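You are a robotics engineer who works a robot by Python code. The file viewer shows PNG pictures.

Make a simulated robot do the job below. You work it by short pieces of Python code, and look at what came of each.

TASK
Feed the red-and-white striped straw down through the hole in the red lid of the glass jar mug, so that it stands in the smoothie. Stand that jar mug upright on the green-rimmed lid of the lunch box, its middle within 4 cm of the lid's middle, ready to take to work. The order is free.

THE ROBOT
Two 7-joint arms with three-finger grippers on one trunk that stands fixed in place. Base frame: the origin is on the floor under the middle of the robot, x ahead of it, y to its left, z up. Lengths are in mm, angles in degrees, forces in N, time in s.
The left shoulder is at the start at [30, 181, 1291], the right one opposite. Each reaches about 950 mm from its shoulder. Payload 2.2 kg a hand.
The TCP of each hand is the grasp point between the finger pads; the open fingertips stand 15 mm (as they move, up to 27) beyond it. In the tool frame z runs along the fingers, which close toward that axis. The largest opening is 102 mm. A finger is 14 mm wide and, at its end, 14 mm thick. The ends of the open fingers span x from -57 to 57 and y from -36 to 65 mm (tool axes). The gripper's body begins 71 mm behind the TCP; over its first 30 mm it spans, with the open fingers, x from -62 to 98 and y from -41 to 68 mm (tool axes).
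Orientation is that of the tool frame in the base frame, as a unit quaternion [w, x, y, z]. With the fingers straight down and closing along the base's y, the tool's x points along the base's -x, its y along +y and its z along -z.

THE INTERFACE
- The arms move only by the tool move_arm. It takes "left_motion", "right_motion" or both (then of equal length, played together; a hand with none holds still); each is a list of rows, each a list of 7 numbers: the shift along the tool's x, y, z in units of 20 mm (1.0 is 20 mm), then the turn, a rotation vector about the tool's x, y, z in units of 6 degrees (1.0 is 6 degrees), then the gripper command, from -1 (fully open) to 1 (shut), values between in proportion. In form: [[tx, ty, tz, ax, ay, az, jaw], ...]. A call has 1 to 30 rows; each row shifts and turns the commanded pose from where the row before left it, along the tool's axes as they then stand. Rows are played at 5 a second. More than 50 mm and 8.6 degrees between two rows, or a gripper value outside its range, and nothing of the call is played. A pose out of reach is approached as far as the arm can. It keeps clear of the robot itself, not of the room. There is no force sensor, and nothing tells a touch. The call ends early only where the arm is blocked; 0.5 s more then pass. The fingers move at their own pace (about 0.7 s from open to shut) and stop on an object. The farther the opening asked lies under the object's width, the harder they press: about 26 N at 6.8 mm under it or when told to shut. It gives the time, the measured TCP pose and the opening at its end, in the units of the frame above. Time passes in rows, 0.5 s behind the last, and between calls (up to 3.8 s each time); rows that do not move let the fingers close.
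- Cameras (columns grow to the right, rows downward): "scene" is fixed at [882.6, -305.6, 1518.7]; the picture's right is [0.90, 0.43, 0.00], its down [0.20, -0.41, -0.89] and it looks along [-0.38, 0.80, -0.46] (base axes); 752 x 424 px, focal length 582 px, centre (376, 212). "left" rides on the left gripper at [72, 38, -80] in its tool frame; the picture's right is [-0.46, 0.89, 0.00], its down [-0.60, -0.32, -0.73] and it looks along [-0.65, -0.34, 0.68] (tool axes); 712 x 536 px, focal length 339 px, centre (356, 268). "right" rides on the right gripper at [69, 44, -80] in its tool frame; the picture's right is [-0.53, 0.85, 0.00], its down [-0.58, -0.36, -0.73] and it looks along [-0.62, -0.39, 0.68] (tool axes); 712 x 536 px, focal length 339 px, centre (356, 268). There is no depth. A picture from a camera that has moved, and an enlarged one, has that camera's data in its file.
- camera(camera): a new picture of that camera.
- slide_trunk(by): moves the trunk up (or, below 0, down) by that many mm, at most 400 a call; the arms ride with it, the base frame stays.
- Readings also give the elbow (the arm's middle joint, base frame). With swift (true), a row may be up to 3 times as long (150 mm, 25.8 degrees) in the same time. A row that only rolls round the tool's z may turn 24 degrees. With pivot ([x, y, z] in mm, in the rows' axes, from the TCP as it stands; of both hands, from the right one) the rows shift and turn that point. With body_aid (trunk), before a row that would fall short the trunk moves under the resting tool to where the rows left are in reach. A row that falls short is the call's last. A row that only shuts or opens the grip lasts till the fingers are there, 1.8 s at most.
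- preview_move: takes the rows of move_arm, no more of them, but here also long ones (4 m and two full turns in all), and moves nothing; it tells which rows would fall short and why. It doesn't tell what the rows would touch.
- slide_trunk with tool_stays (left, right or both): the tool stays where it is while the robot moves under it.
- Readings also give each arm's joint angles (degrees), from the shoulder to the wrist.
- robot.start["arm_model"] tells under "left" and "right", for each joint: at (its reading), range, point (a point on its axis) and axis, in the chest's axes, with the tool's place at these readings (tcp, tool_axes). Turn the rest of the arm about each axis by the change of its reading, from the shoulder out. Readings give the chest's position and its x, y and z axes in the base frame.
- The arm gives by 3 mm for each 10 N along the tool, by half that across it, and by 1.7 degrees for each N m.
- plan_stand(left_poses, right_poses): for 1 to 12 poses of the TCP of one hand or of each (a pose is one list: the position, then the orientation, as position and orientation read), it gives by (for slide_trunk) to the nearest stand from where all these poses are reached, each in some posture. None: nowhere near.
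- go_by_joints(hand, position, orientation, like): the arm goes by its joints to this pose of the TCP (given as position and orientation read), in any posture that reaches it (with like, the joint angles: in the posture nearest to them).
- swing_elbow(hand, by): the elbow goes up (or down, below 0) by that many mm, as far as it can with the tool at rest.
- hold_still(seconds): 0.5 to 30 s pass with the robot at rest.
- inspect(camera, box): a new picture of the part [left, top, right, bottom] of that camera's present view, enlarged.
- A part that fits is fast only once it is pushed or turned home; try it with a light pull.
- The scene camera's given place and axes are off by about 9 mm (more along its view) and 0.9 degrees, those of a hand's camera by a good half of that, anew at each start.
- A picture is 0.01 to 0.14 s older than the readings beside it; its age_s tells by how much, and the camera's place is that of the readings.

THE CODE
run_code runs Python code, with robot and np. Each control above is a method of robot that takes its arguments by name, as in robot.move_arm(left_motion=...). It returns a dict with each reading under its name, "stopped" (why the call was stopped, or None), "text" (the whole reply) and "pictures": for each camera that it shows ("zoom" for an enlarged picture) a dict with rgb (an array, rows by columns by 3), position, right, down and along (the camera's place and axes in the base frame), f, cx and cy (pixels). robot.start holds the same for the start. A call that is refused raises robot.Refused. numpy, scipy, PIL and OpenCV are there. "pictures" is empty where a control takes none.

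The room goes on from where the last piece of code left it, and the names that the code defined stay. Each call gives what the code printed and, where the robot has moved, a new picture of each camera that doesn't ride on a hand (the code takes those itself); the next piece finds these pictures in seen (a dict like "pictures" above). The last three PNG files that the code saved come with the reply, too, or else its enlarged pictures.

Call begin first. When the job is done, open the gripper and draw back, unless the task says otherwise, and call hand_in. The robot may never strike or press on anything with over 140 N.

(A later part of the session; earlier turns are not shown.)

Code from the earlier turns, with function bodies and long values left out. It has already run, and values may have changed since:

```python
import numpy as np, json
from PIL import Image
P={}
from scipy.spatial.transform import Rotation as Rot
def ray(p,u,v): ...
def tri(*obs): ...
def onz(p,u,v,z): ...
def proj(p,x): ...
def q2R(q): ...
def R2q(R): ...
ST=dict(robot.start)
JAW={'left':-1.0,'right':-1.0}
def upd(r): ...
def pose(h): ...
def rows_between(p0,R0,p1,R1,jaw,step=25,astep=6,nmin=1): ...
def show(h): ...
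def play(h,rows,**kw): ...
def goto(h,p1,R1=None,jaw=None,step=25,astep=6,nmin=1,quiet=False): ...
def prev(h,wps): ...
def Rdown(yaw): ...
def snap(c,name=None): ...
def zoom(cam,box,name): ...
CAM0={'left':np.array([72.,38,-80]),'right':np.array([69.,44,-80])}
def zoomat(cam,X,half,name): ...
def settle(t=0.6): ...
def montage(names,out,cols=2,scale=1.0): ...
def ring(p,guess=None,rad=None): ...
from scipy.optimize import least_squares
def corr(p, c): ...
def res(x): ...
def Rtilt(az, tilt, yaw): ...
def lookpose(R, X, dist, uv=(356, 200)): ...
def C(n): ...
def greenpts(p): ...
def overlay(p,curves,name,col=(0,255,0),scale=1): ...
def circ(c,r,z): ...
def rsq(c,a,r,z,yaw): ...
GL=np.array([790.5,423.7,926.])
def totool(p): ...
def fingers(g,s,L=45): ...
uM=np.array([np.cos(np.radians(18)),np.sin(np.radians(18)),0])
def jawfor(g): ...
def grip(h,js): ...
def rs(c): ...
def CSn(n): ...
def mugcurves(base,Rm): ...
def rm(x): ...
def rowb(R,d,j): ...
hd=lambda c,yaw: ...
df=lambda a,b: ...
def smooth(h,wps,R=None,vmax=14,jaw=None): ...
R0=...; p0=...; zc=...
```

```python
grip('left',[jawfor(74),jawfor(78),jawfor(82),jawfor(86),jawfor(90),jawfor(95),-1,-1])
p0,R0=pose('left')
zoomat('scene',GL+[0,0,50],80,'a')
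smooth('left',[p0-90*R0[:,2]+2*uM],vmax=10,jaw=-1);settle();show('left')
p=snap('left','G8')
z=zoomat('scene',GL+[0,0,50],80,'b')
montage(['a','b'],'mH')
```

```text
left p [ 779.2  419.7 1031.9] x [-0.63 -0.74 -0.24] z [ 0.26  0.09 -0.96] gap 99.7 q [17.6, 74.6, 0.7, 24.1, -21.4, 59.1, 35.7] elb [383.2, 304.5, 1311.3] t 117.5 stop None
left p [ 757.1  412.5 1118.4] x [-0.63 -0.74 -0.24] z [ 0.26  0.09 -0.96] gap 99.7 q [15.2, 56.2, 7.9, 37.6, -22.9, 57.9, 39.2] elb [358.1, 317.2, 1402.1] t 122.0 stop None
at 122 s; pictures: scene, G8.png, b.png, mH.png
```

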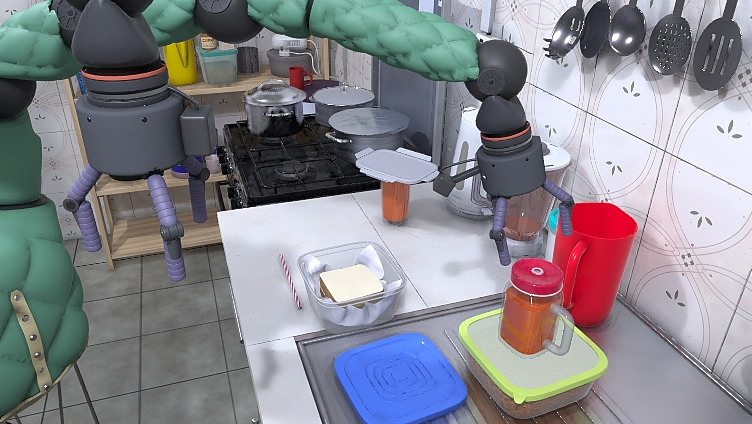

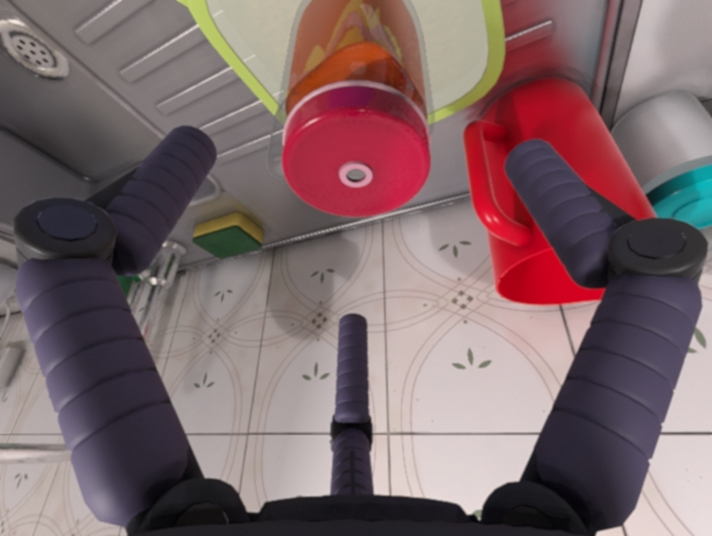

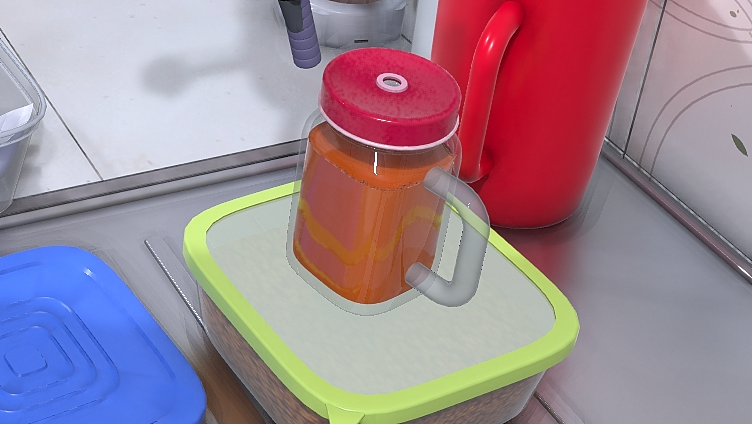

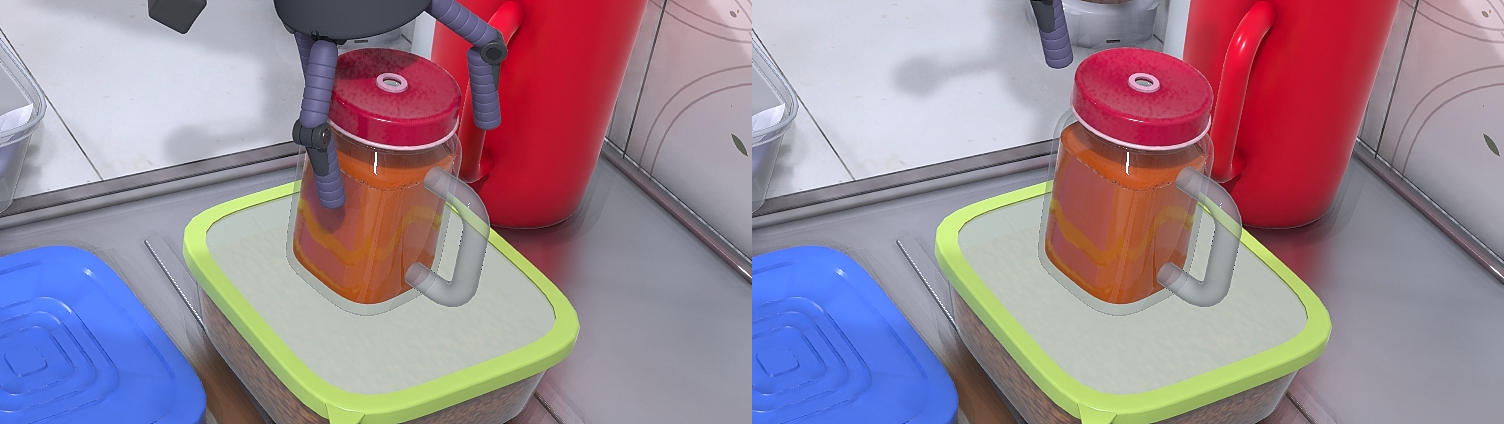

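```python
H3=np.array([783,422,1057.]);O3=[]
def holeobs(cam,name,half):
    p=zoomat(cam,H3,half,name);q=C(p) if cam=='left' else CSn(p)
    e=ring(p,proj(q,H3),80);print(name,e)
    if e:O3.append((q,e[0][0]+.5,e[0][1]+.5))
holeobs('left','K0',60);holeobs('scene','KS',36)
goto('left',[680,400,1200],Rtilt(18,10,30),quiet=True);settle();holeobs('left','K1',50);snap('left','KF1')
goto('left',[640,500,1220],Rdown(0),quiet=True);settle();holeobs('left','K2',50);snap('left','KF2')
print(tri(*O3));H3=tri(*O3)[0];print('offset from lid middle',H3[:2]-GL[:2])
RS=Rdown(-46)
goto('left',[420,520,1160],Rdown(-20),quiet=True)
goto('left',[230,600,1080],RS);settle();snap('left','T0')
```

```text
K0 ((361.1944885253906, 259.55029296875), (116.83187103271484, 155.93934631347656), 91.8553695678711)
KS ((402.19940185546875, 195.4622039794922), (43.034847259521484, 73.44293975830078), 101.32333374023438)
K1 ((359.677490234375, 268.86968994140625), (87.16699981689453, 111.49519348144531), 82.37527465820312)
K2 ((357.0736999511719, 278.65252685546875), (68.48580932617188, 90.41297912597656), 89.30065155029297)
(array([ 782.88,  420.93, 1056.72]), array([0.74, 0.58, 0.37, 0.81]))
offset from lid middle [-7.62 -2.77]
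left p [ 230.3  600.2 1078.5] x [-0.7   0.72 -0.  ] z [-0.   -0.01 -1.  ] gap 99.7 q [63.0, 4.1, 23.3, 99.3, -14.9, 36.4, -98.2] elb [89.8, 409.1, 1566.4] t 132.2 stop None
at 133 s; pictures: scene, K2.png, KF2.png, T0.png
```

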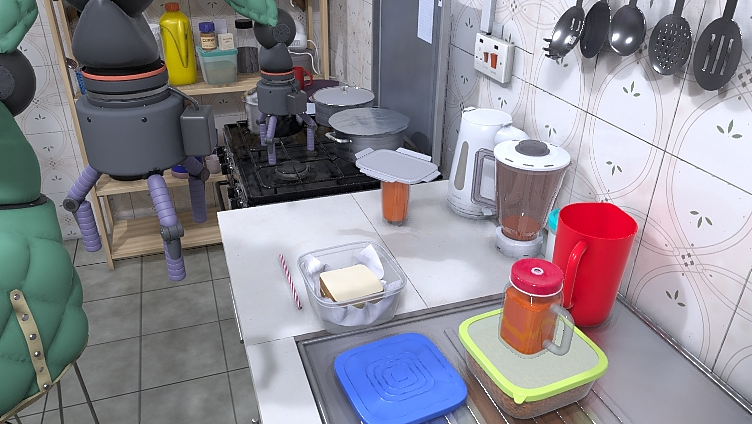

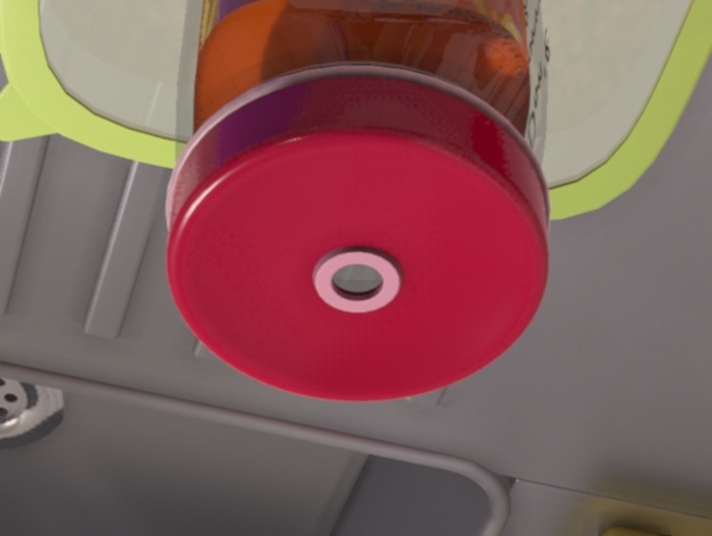

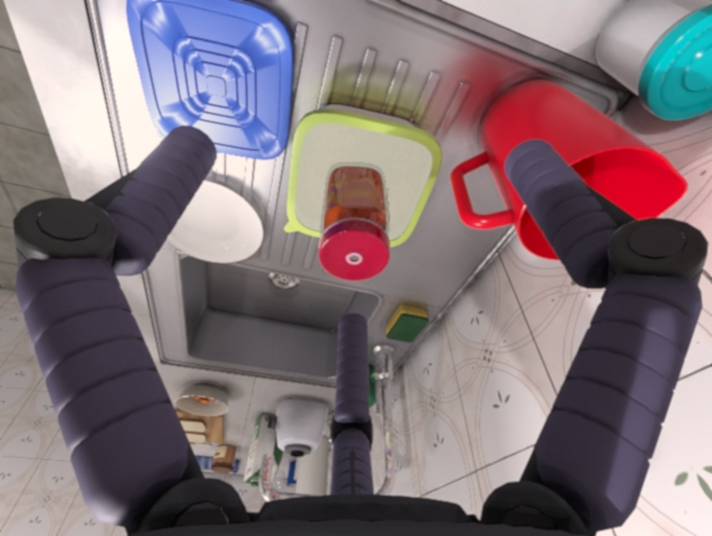

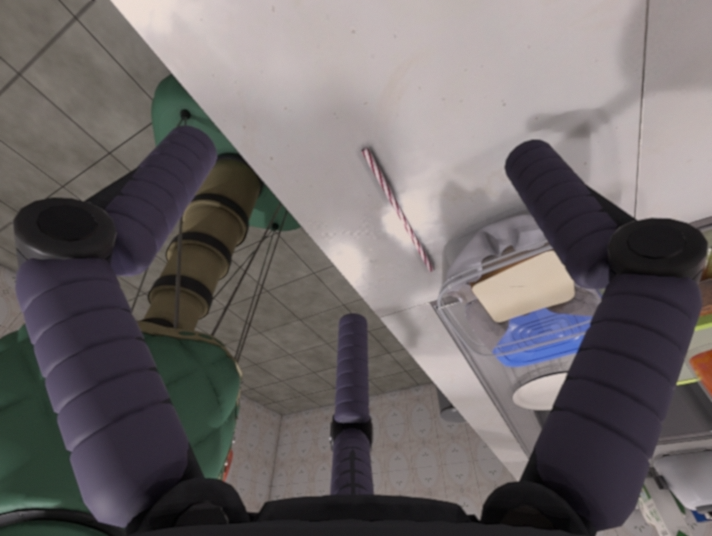

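```python
A0=onz(C('T0'),366,149,863);B0=onz(C('T0'),430,269,863);print(A0,B0,np.linalg.norm(A0-B0))
zoomat('left',A0,45,'TA0');zoomat('left',B0,45,'TB0')
goto('left',[270,530,990],RS);settle()
snap('left','T1');zoomat('left',A0,45,'TA1');zoomat('left',B0,45,'TB1')
zoomat('scene',A0,36,'TAS');zoomat('scene',B0,36,'TBS')
montage(['TA0','TB0','TA1','TB1'],'mH');montage(['TAS','TBS'],'mF')
Image.fromarray(P['T1']['rgb']).save('T1.png')
```

```text
[257.51 534.1  863.  ] [384.87 402.57 863.  ] 183.0890935199692
left p [269.9 530.7 989.5] x [-0.69  0.72  0.01] z [-0.01  0.   -1.  ] gap 99.7 q [55.7, 8.4, 33.1, 100.2, -29.0, 24.2, -76.9] elb [130.6, 424.8, 1519.3] t 134.4 stop None
at 135 s; pictures: scene, mH.png, mF.png, T1.png
```

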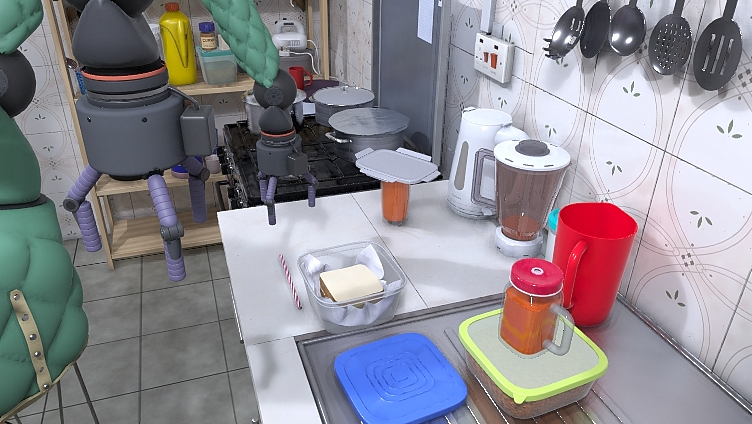

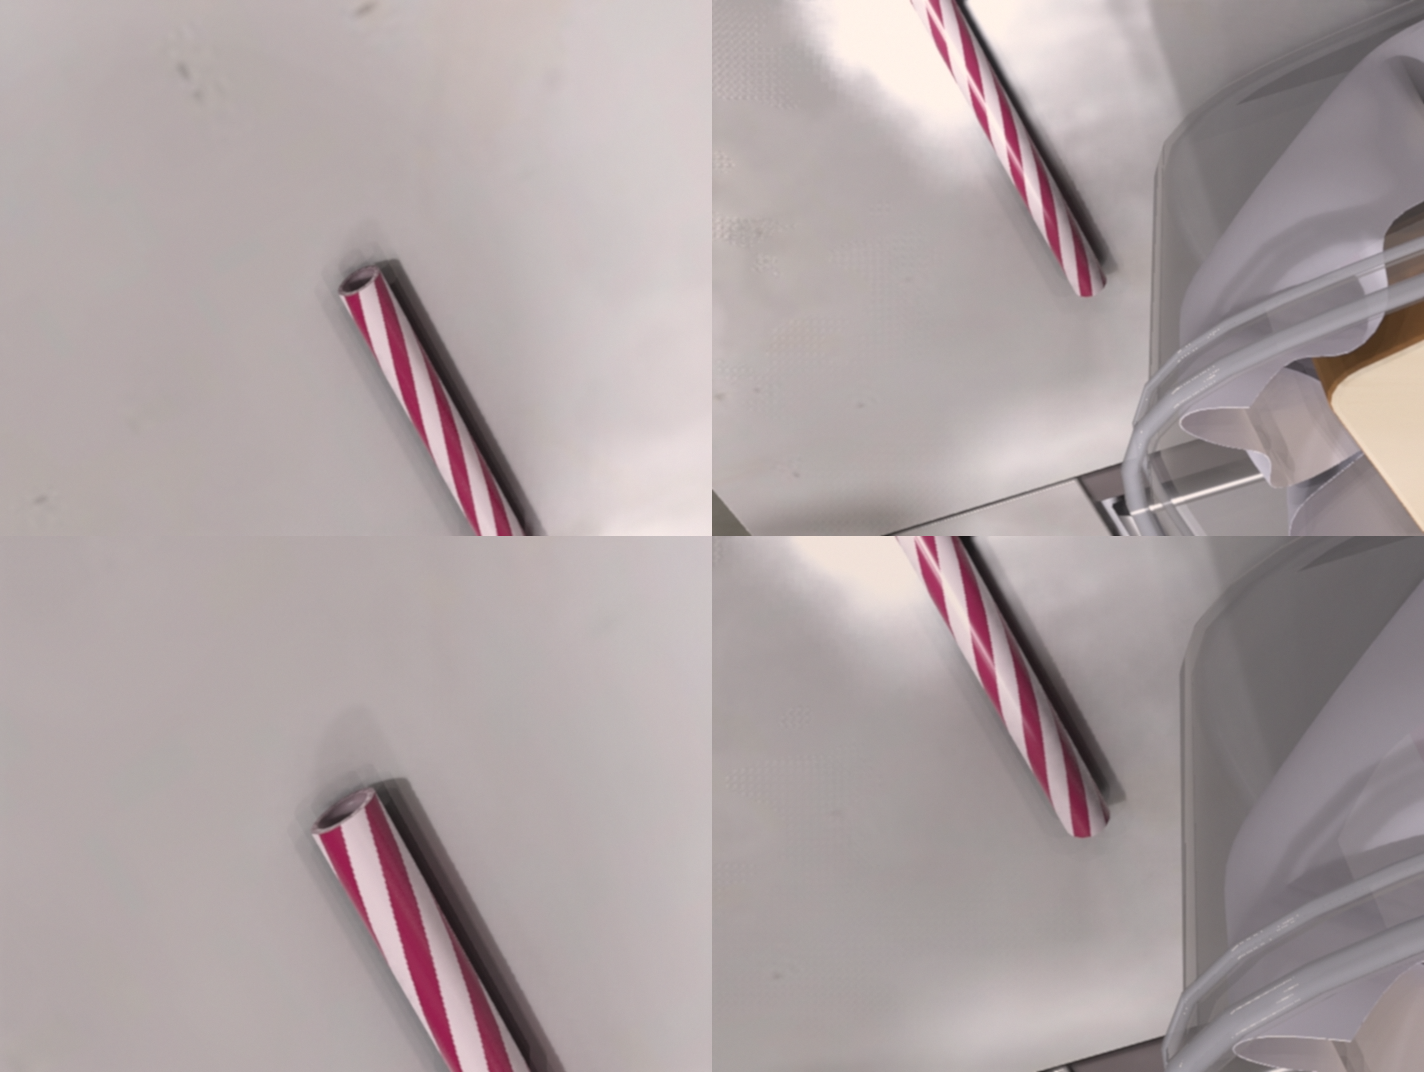

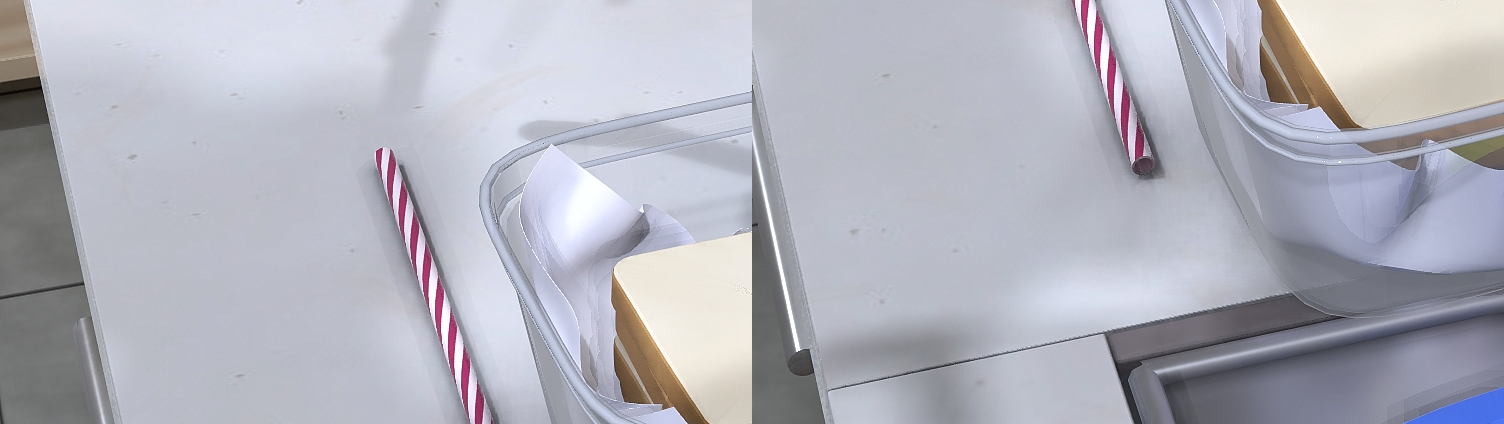

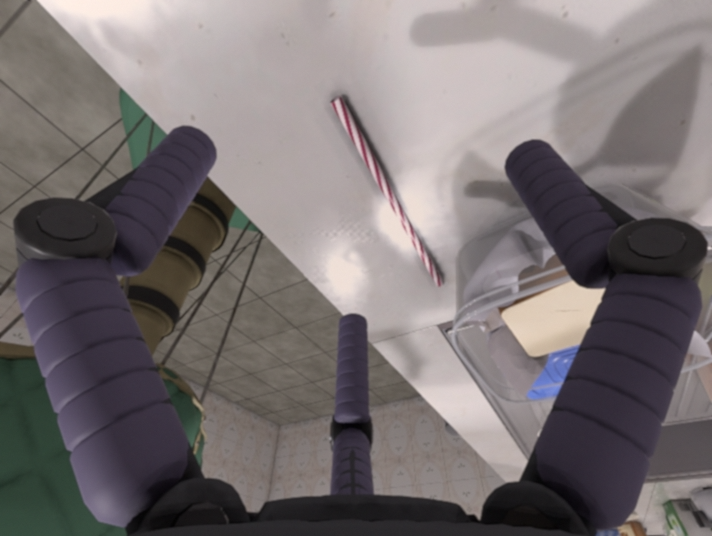

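```python
A,ea=tri((C('TA0'),360,280),(C('TA1'),345,811-536),(CSn('TAS'),385,156))
B,eb=tri((C('TB0'),1088-712,281),(C('TB1'),1085-712,816-536),(CSn('TBS'),1143-752,166))
print(A,ea,B,eb,np.linalg.norm(A-B),np.degrees(np.arctan2(*(B-A)[1::-1])))
print('left only',tri((C('TA0'),360,280),(C('TA1'),345,811-536)),tri((C('TB0'),1088-712,281),(C('TB1'),1085-712,816-536)))
q=C('TA1');print('dia',np.linalg.norm(onz(q,314,830-536,A[2])-onz(q,376,791-536,A[2])))
print('sink corner',tri((C('TB0'),1078-712,478),(CSn('TBS'),1104-752,334)))
def Rlev(az,pitch=0):
    a=np.radians(az);z=np.array([np.cos(a),np.sin(a),0]);x=np.array([0,0,1.]);return np.stack([x,np.cross(z,x),z],1)
for az in (0,18,35):
    R=Rlev(az);print(az,robot.plan_stand(left_poses=[[775,420,z,*R2q(R)] for z in (1100,1160,1230)])['text'])
AM=robot.start['arm_model']
def fk(h,q):
    m=AM[h];T=np.eye(4);pts=[]
    for i in range(7):
        ax=np.array(m['axis'][i]);ax/=np.linalg.norm(ax);pt=np.array(m['point'][i])
        pts.append((T@np.r_[pt,1])[:3])
        Rj=Rot.from_rotvec(ax*np.radians(q[i]-m['at'][i])).as_matrix();Tj=np.eye(4);Tj[:3,:3]=Rj;Tj[:3,3]=pt-Rj@pt;T=T@Tj
    ch=np.array(ST['chest position']);Ac=np.array(ST['chest axes']).T
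    return ch+Ac@(T@np.r_[m['tcp'],1])[:3],Ac@T[:3,:3]@np.array(m['tool_axes']).T,[ch+Ac@p for p in pts]
print(fk('left',ST['left_joint angles'])[:2],pose('left'))
def ik(h,p,R,q0):
    lo,hi=np.array(AM[h]['range']).T
    def f(q):
        a,b,_=fk(h,q);return np.r_[a-p,Rot.from_matrix(b.T@R).as_rotvec()*200,(q-q0)*0.01]
    s=least_squares(f,np.clip(q0,lo+1,hi-1),bounds=(lo,hi));return s.x,np.abs(s.fun[:6]).max()
for az in (0,18,35):
  for z in (1230,1100):
    for q0 in ([20,20,30,70,0,-30,170],[20,20,30,70,0,-30,-170],[20,20,30,70,160,30,0],[20,20,30,70,-160,30,0]):
        q,e=ik('left',np.array([765,415,z]),Rlev(az),np.array(q0,float));print(az,z,q.round(),round(e,1))
```

```text
[256.2  533.83 863.69] [0.19 1.   0.86] [386.57 403.1  863.11] [0.2  1.23 1.32] 184.6250391394062 -45.07880988842429
left only (array([255.82, 533.68, 863.92]), array([0.58, 0.58])) (array([392.76, 392.5 , 852.38]), array([0.5, 0.5]))
dia 7.216012815224229
sink corner (array([417.24, 335.89, 859.67]), array([0.75, 0.75]))
0 by: -100.0
18 by: 0.0
35 by: -100.0
(array([266.82, 530.03, 992.03]), array([[-0.69,  0.72, -0.  ],
       [ 0.72,  0.69,  0.  ],
       [ 0.  , -0.  , -1.  ]])) (array([269.8, 530.4, 989.1]), array([[-0.69,  0.72, -0.01],
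       [ 0.72,  0.69,  0.  ],
       [ 0.01, -0.  , -1.  ]]))
0 1230 [ 23.  50. -11.  99. -24. -52. 172.] 16.7
0 1230 [  25.   26.   41.   62.  -37.  -45. -172.] 0.0
0 1230 [ 25.  29.  33.  69. 144.  47.   6.] 0.0
0 1230 [  16.   10.   94.    2. -164.   10.  -36.] 54.8
0 1100 [ 28.  66. -11.  91. -29. -60. 172.] 12.9
0 1100 [  29.   38.   53.   41.  -40.  -50. -172.] 0.0
0 1100 [ 29.  45.  34.  60. 143.  54.   3.] 0.0
0 1100 [  18.   27.   88.    2. -164.   21.  -36.] 69.5
18 1230 [ 18.  28.  37.  69.  -2. -50. 162.] 0.0
18 1230 [  22.   13.   94.    2.  -27.  -25. -172.] 24.0
18 1230 [ 20.  14.  94.   2. 164.  26.  -4.] 13.3
18 1230 [  16.   14.   94.    2. -164.   26.  -34.] 16.6
18 1100 [ 23.  44.  38.  60.  -7. -58. 165.] 0.0
18 1100 [  26.   34.   84.    2.  -28.  -36. -172.] 26.5
18 1100 [ 24.  35.  85.   2. 164.  38.  -6.] 9.8
18 1100 [  18.   34.   86.    2. -164.   36.  -32.] 30.9
35 1230 [ 12.  33.  35.  67.  25. -59. 146.] 0.0
35 1230 [  22.   12.   94.    2.  -22.  -23. -172.] 74.2
35 1230 [ 21.  15.  94.   2. 164.  28.  -5.] 68.6
35 1230 [  12.   33.   35.   67. -155.   59.  -34.] 0.0
35 1100 [ 16.  48.  36.  57.  18. -65. 152.] 0.0
35 1100 [  26.   34.   85.    2.  -20.  -36. -172.] 70.2
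35 1100 [ 25.  36.  84.   2. 164.  41.  -6.] 64.8
35 1100 [  16.   48.   36.   57. -162.   65.  -28.] 0.0
at 135 s; pictures: scene
```

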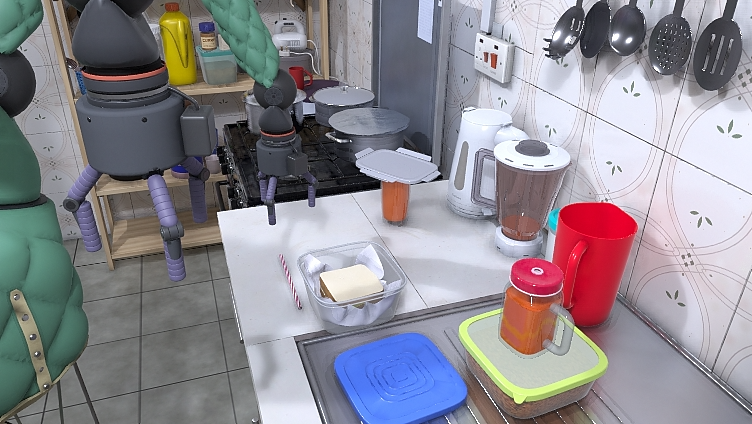

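```python
dAB=(B-A);dAB[2]=0;dAB/=np.linalg.norm(dAB)
RS=Rdown(np.degrees(np.arctan2(dAB[1],dAB[0])))
PS=A+dAB*24-RS[:,1]*3.5;PS[2]=887
print(PS)
goto('left',PS+[0,0,50],RS,jaw=jawfor(36),step=15)
goto('left',PS+[0,0,12],RS,step=8);settle()
goto('left',PS+[0,0,8],RS);settle();show('left')
p=snap('left','T2')
t,R=pose('left')
overlay(C(p),[[A,B]]+[np.array(c)@R.T+t for c in fingers(ST['left_finger_gap'],27)],'a')
zoomat('scene',PS,36,'b')
```

```text
[270.67 514.37 887.  ]
left p [272.  514.8 937.7] x [-0.7   0.71  0.  ] z [ 0.  0. -1.] gap 36.1 q [55.9, 12.2, 39.3, 96.4, -37.1, 18.6, -67.2] elb [150.1, 438.2, 1486.2] t 136.5 stop None
left p [269.9 513.2 898.4] x [-0.71  0.7   0.  ] z [-0.  0. -1.] gap 36.1 q [57.0, 16.2, 43.0, 91.4, -41.8, 16.3, -62.7] elb [157.5, 448.7, 1453.9] t 138.1 stop None
left p [271.8 513.7 896. ] x [-0.7   0.71 -0.01] z [ 0.   -0.01 -1.  ] gap 36.1 q [57.2, 17.5, 41.6, 91.5, -40.2, 16.1, -65.0] elb [158.2, 451.9, 1449.9] t 139.3 stop None
left p [271.7 513.6 896. ] x [-0.7   0.71 -0.01] z [ 0.   -0.01 -1.  ] gap 36.1 q [57.2, 17.6, 41.6, 91.6, -40.2, 16.1, -65.0] elb [158.2, 451.9, 1449.9] t 139.9 stop None
at 140 s; pictures: scene, T2.png, a.png, b.png
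```

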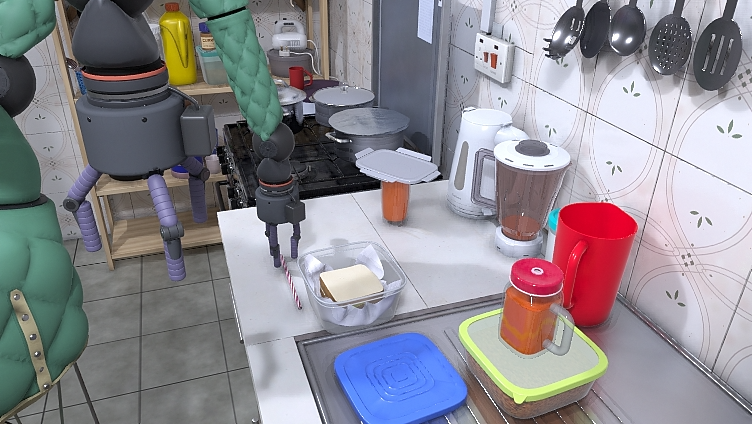

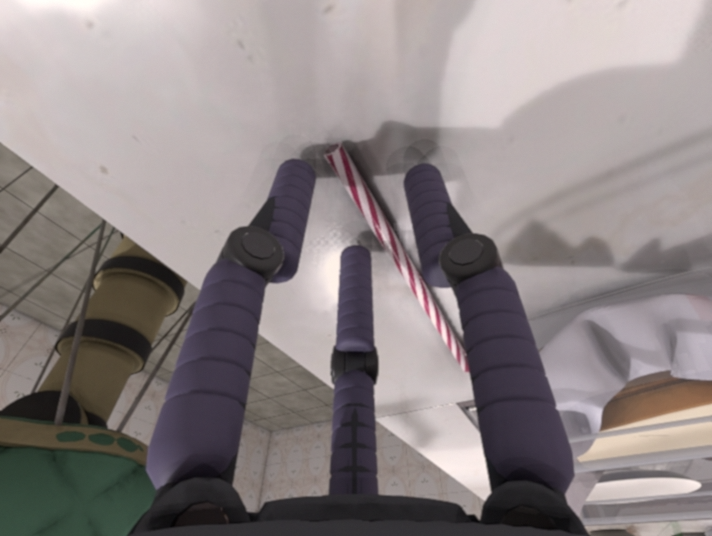

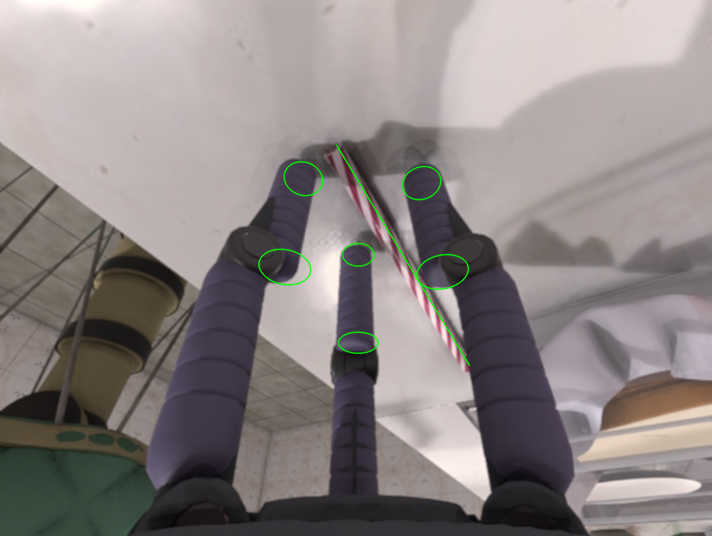

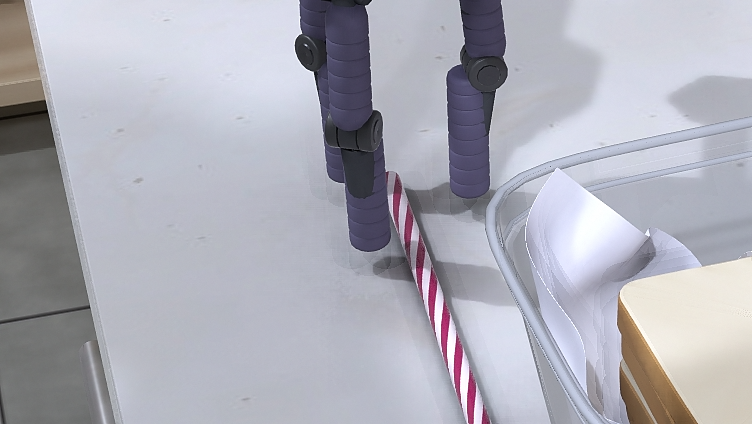

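```python
zc=896.
for dz in (4,2,2,1.5,1.5):
    p0,R0=pose('left')
    play('left',[rowb(R0,[0,0,-dz],JAW['left'])]);settle(0.5);zc-=dz
    p1,R1=pose('left');print(zc,p1,R1[:,2].round(3),ST['left_finger_gap'])
    zoomat('scene',[271,514,870],36,f'D{zc}')
montage([P[f'D{z}']['rgb'][100:330,280:540] for z in (892.,890.,888.,886.5,885.)],'mH',cols=3,scale=2)
```

```text
892.0 [271.2 513.3 892.3] [ 0.   -0.01 -1.  ] 36.1
890.0 [271.4 516.5 891.2] [ 0.   -0.01 -1.  ] 36.1
888.0 [269.8 515.5 888.1] [ 0.   -0.01 -1.  ] 36.1
886.5 [270.5 513.2 887.4] [ 0. -0. -1.] 36.1
885.0 [270.5 513.2 887.4] [ 0. -0. -1.] 36.1
at 145 s; pictures: scene, D886.5.png, D885.0.png, mH.png
```

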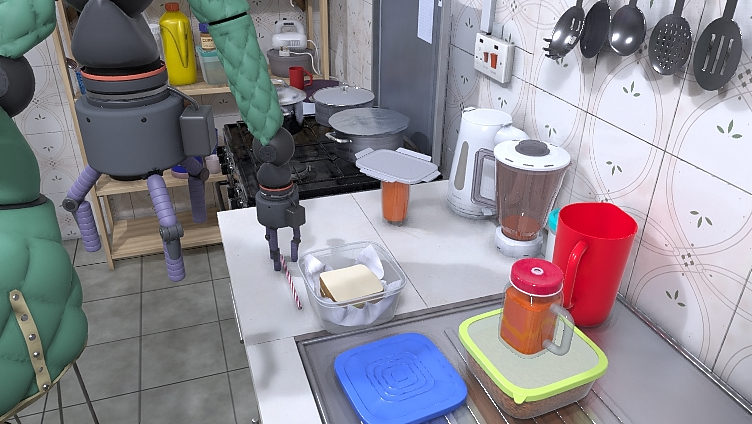

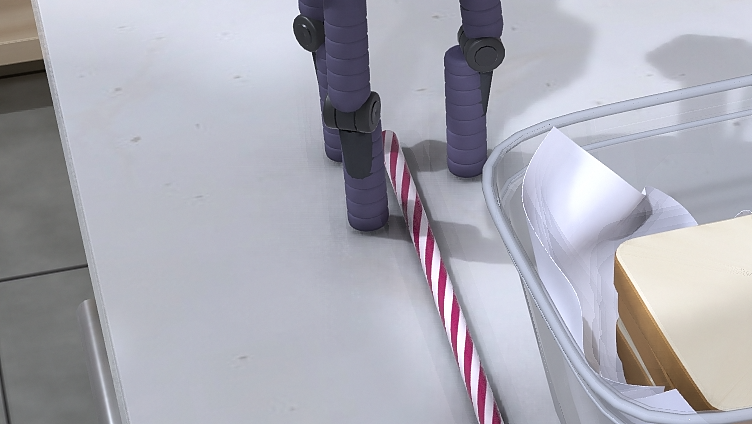

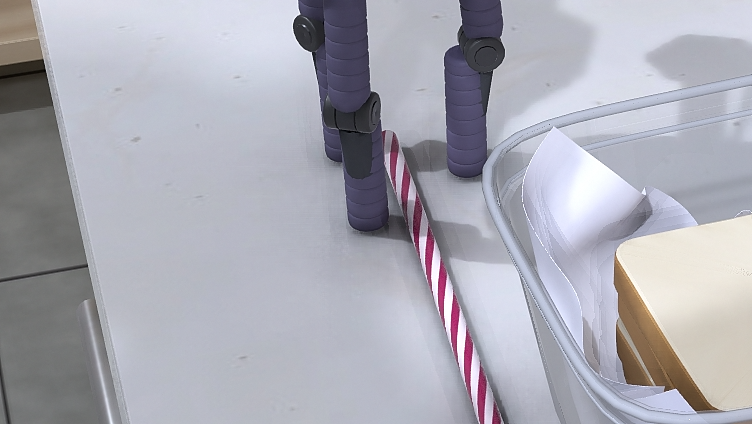

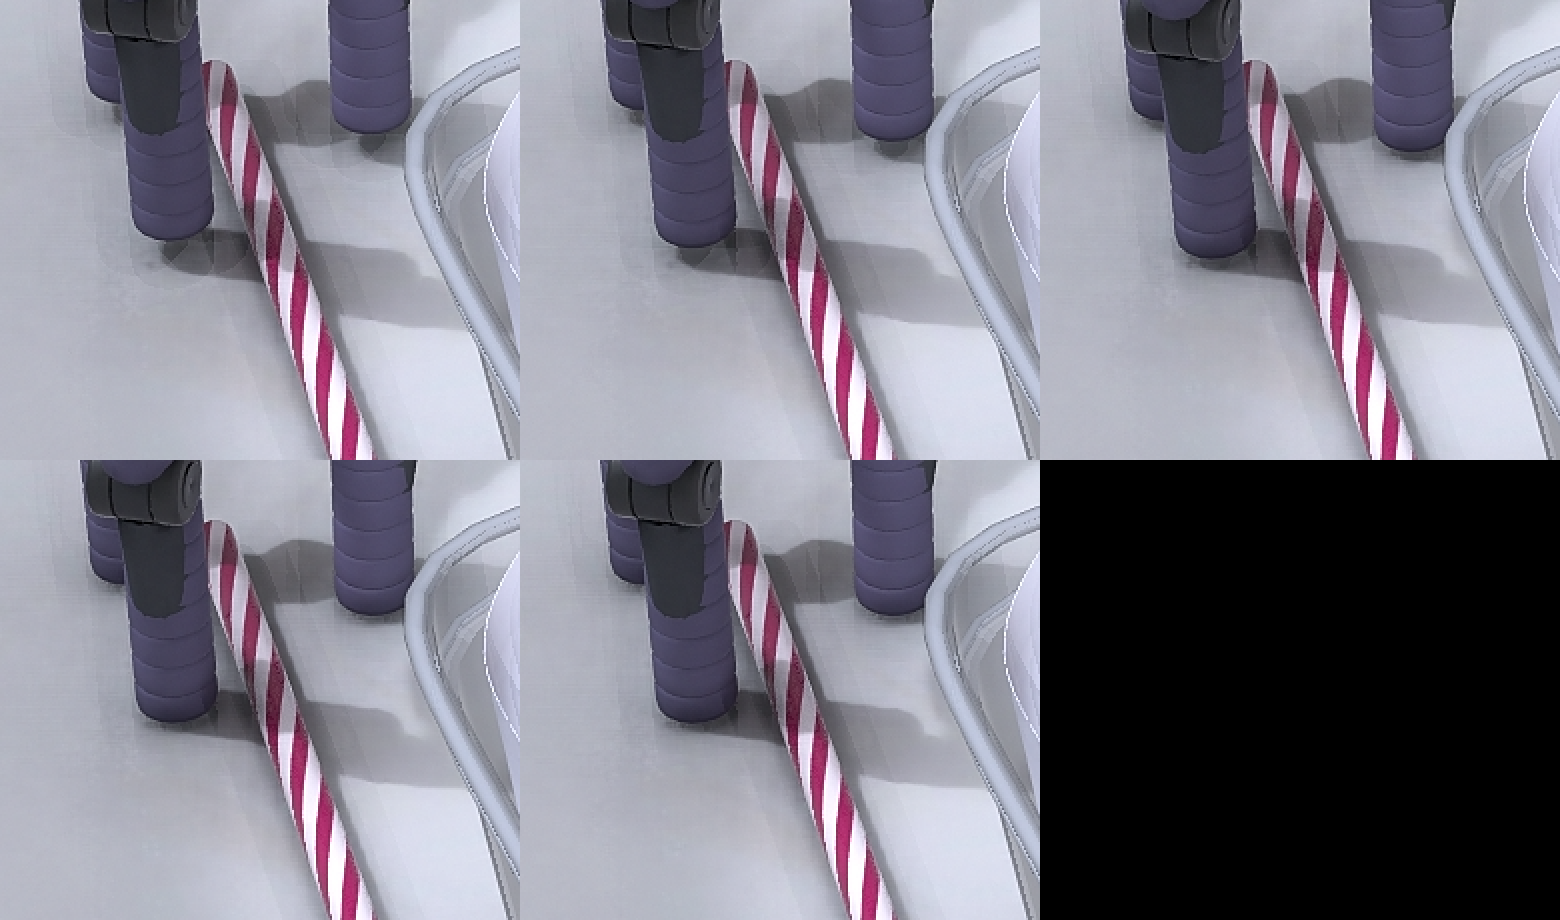

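```python
p0,R0=pose('left')
play('left',[rowb(R0,[0,0,0.7],JAW['left'])])
grip('left',[jawfor(28),jawfor(22),jawfor(17),jawfor(17),jawfor(10),jawfor(10),jawfor(10)])
p=snap('left','T3');zoomat('scene',[290,495,870],36,'b')
```

```text
left p [269.9 513.8 887.5] x [-0.7   0.71  0.  ] z [-0.  0. -1.] gap 11.0 q [57.3, 18.1, 43.4, 89.6, -42.8, 15.7, -62.5] elb [161.5, 453.6, 1439.8] t 149.0 stop None
at 149 s; pictures: scene, T3.png, b.png
```

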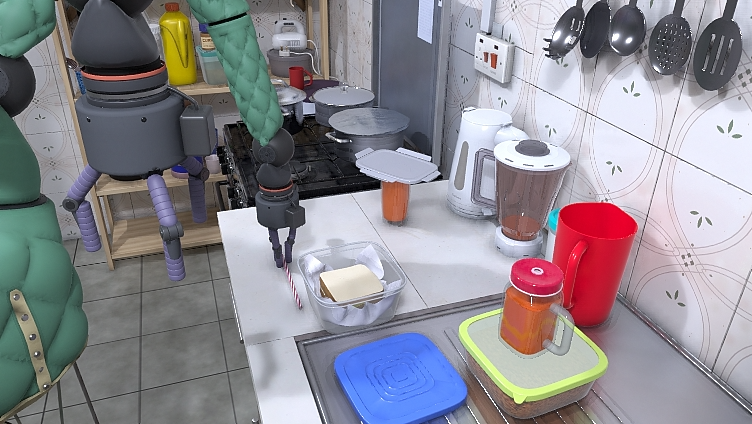

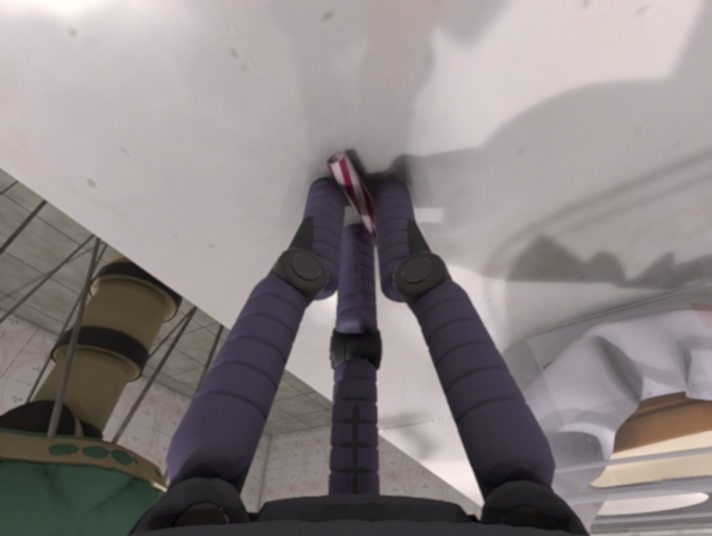

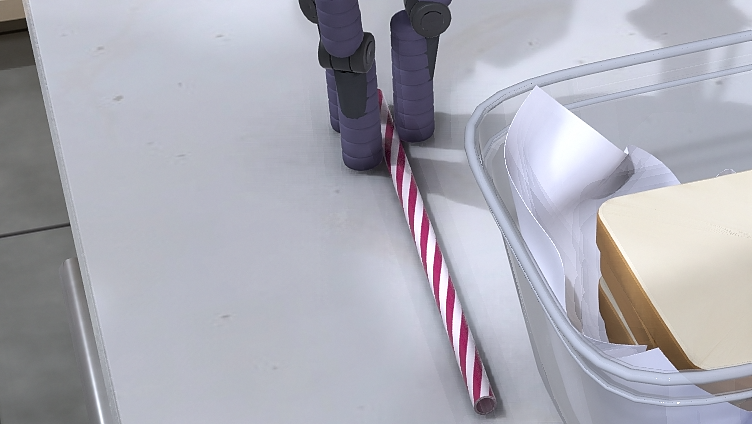

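```python
grip('left',[jawfor(6.5)]*3)
p=snap('left','T4')
p0,R0=pose('left')
play('left',[rowb(R0,[0,0,3],JAW['left'])]*5);settle();show('left')
p=snap('left','T5');zoomat('scene',[290,495,870],36,'b')
montage(['T4','T5'],'mH')
```

```text
left p [270.  513.9 887.5] x [-0.7   0.71  0.  ] z [-0.  0. -1.] gap 10.8 q [57.3, 18.1, 43.4, 89.6, -42.7, 15.7, -62.6] elb [161.5, 453.6, 1439.8] t 150.0 stop None
left p [270.1 513.3 900.3] x [-0.7   0.71  0.  ] z [-0. -0. -1.] gap 10.8 q [57.0, 16.5, 42.1, 91.8, -41.1, 16.4, -63.9] elb [157.0, 446.7, 1454.2] t 152.3 stop None
at 152 s; pictures: scene, T5.png, b.png, mH.png
```

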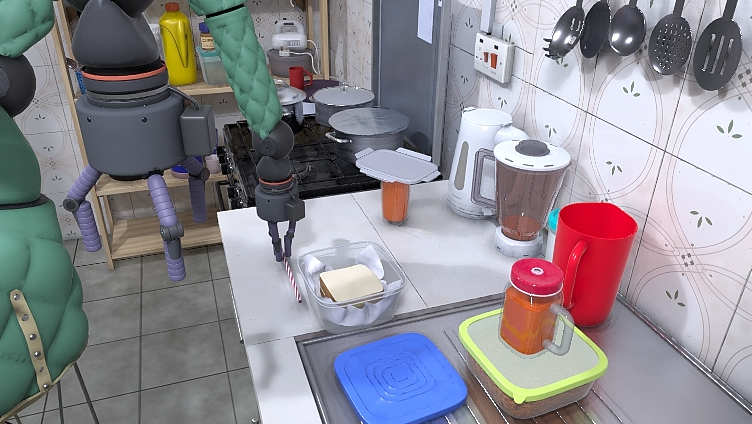

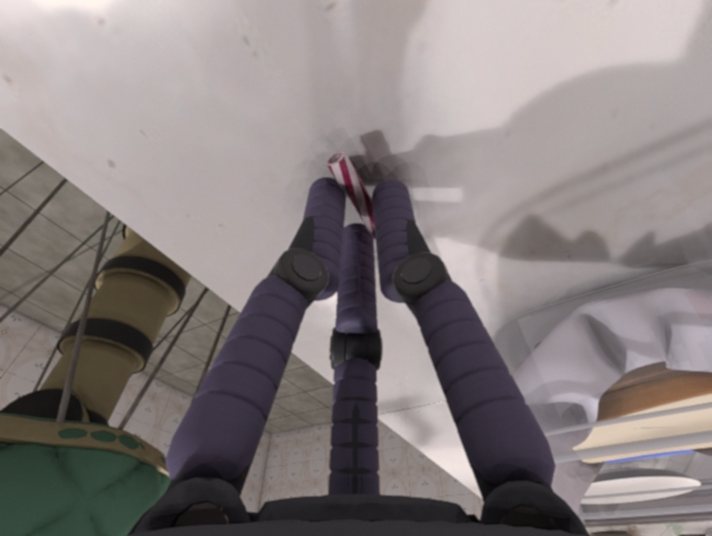

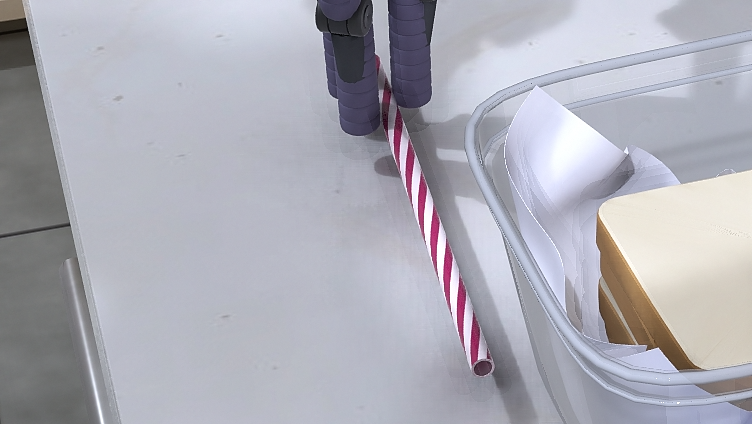

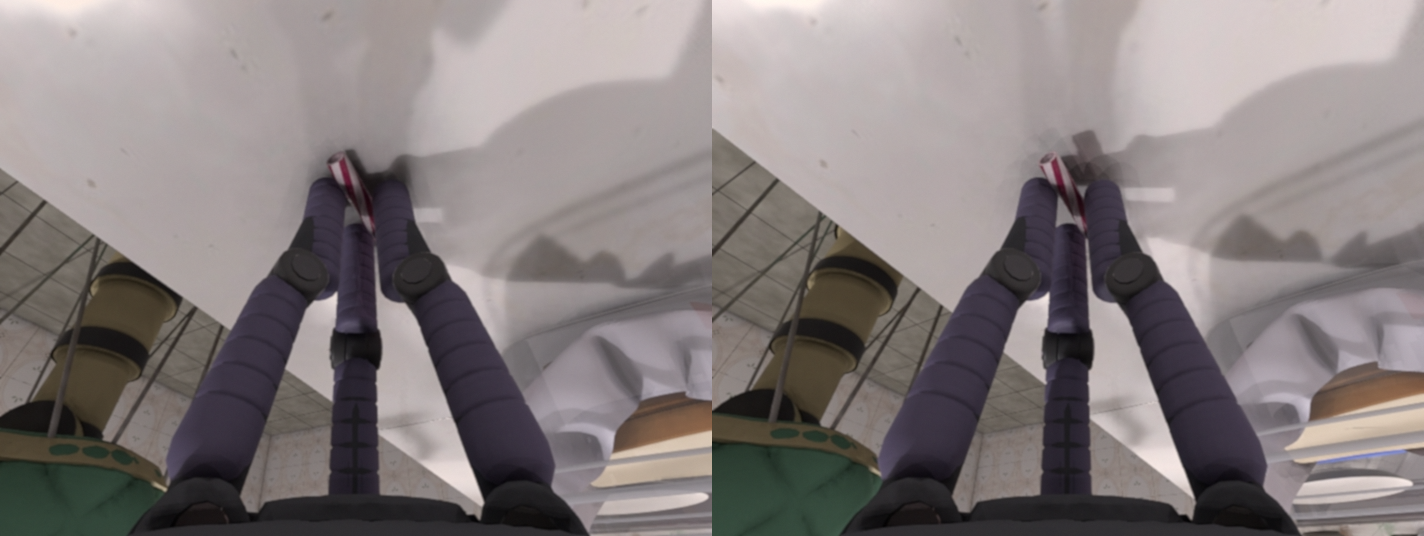

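```python
p0,R0=pose('left')
smooth('left',[p0+[-18,-18,10],p0+[-22,-22,130]],vmax=14)
smooth('left',[[420,470,1280]],vmax=30);settle();show('left')
snap('left','T6')
RI=Rlev(30)
PT=np.array([660,370,1330.])
q1,e=ik('left',PT,RI,np.array([14,20,36,78,15,-55,150.]));print(q1,e)
q0=np.array(ST['left_joint angles'])
for t in np.linspace(0,1,9):
    a,b,_=fk('left',q0+(q1-q0)*t);print(a,a+b@[-162,3,23])
```

```text
left p [ 419.7  469.2 1280. ] x [-0.7   0.71 -0.01] z [ 0.   -0.01 -1.  ] gap 10.8 q [26.9, 1.1, 13.8, 90.4, -19.0, 66.5, -65.8] elb [110.3, 344.3, 1616.2] t 160.0 stop None
[  7.41   5.65  39.09  93.39  23.88 -60.93 146.54] 0.0004884441671038076
[ 415.57  468.41 1282.11] [ 531.86  355.35 1260.3 ]
[ 485.4   441.71 1265.01] [ 640.27  391.4  1281.27]
[ 547.99  415.27 1260.23] [ 700.49  443.43 1312.48]
[ 600.42  392.75 1265.06] [ 711.4   496.13 1326.54]
[ 640.61  376.54 1276.21] [ 689.    529.43 1308.87]
[ 667.13  367.49 1290.43] [ 658.38  528.71 1263.71]
[ 679.21  364.88 1305.07] [ 642.37  493.11 1210.29]
[ 676.67  366.69 1318.45] [ 651.83  436.3  1172.44]
[ 660.  370. 1330.] [ 681.42  378.9  1168.  ]
at 160 s; pictures: scene, T6.png
```

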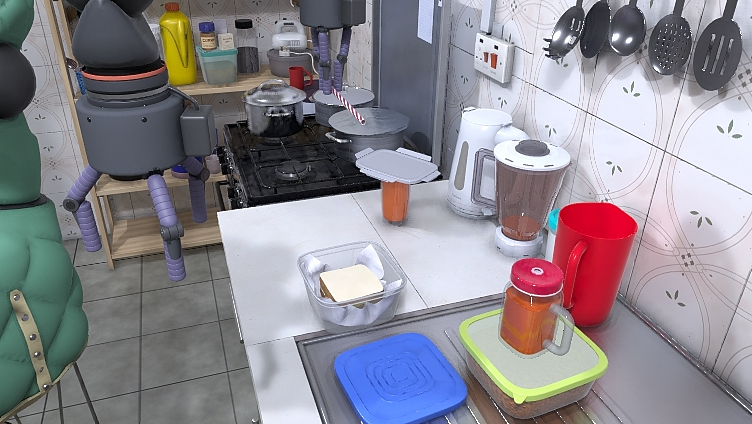

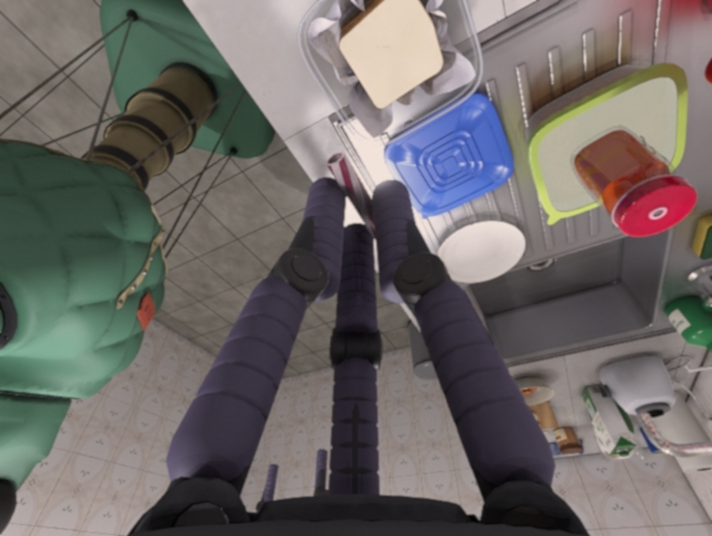

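```python
r=upd(robot.go_by_joints(hand='left',position=PT.tolist(),orientation=R2q(RI),like=q1.round(1).tolist()));settle();show('left')
snap('left','T7')
# candidate poses of the right hand, camera looking at the hole from the robot's right
def lookR(X,az,el,dist,uv=(356,200),roll=0):
    al=np.array([-0.62,-0.39,0.68]);ri=np.array([-0.53,0.85,0]);dn=np.array([-0.58,-0.36,-0.73])
    d=al+ri*(uv[0]-356)/339+dn*(uv[1]-268)/339;d/=np.linalg.norm(d)
    r_=ri-d*(ri@d);r_/=np.linalg.norm(r_)
    a,e=np.radians([az,el]);D=np.array([np.cos(e)*np.cos(a),np.cos(e)*np.sin(a),-np.sin(e)])
    Rr=np.array([-np.sin(a),np.cos(a),0]);Rr=Rot.from_rotvec(D*np.radians(roll)).apply(Rr)
    R=np.stack([D,Rr,np.cross(D,Rr)],1)@np.stack([d,r_,np.cross(d,r_)],1).T
    cam=X-D*dist
    return cam-R@CAM0['right'],R
for az,el,dist in [(25,20,330),(20,15,300),(10,15,280),(45,25,350)]:
    p,R=lookR(H3+[0,0,20],az,el,dist);print(az,p,R[:,2],'wrist',p-228*R[:,2]);prev('right',[(p,R)])
```

```text
Traceback (most recent call last):
  File "code36", line 2, in <module>
    r=upd(robot.go_by_joints(hand='left',position=PT.tolist(),orientation=R2q(RI),like=q1.round(1).tolist()));settle();show('left')
          ~~~~~~~~~~~~~~~~~~^^^^^^^^^^^^^^^^^^^^^^^^^^^^^^^^^^^^^^^^^^^^^^^^^^^^^^^^^^^^^^^^^^^^^^^^^^^^^^^^
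Refused: it found no way there; nothing moved
at 160 s; pictures: scene
```

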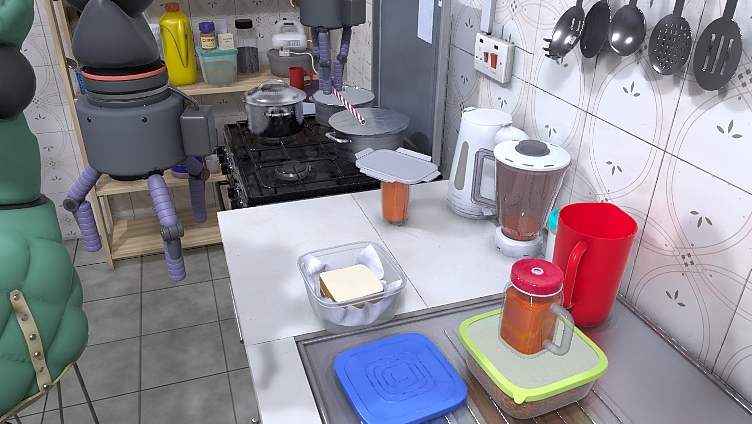

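```python
wps=[fk('left',q0+(q1-q0)*t)[:2] for t in np.linspace(0,1,9)[1:]]
prev('left',wps)
for k in (2,4,5,6,7): print(k,end=' ');prev('left',wps[:k])
print(robot.plan_stand(left_poses=[[*PT,*R2q(RI)]])['text'])
```

```text
every row is in reach
2 every row is in reach
4 every row is in reach
5 every row is in reach
6 every row is in reach
7 every row is in reach
by: 0.0
at 160 s; pictures: scene
```

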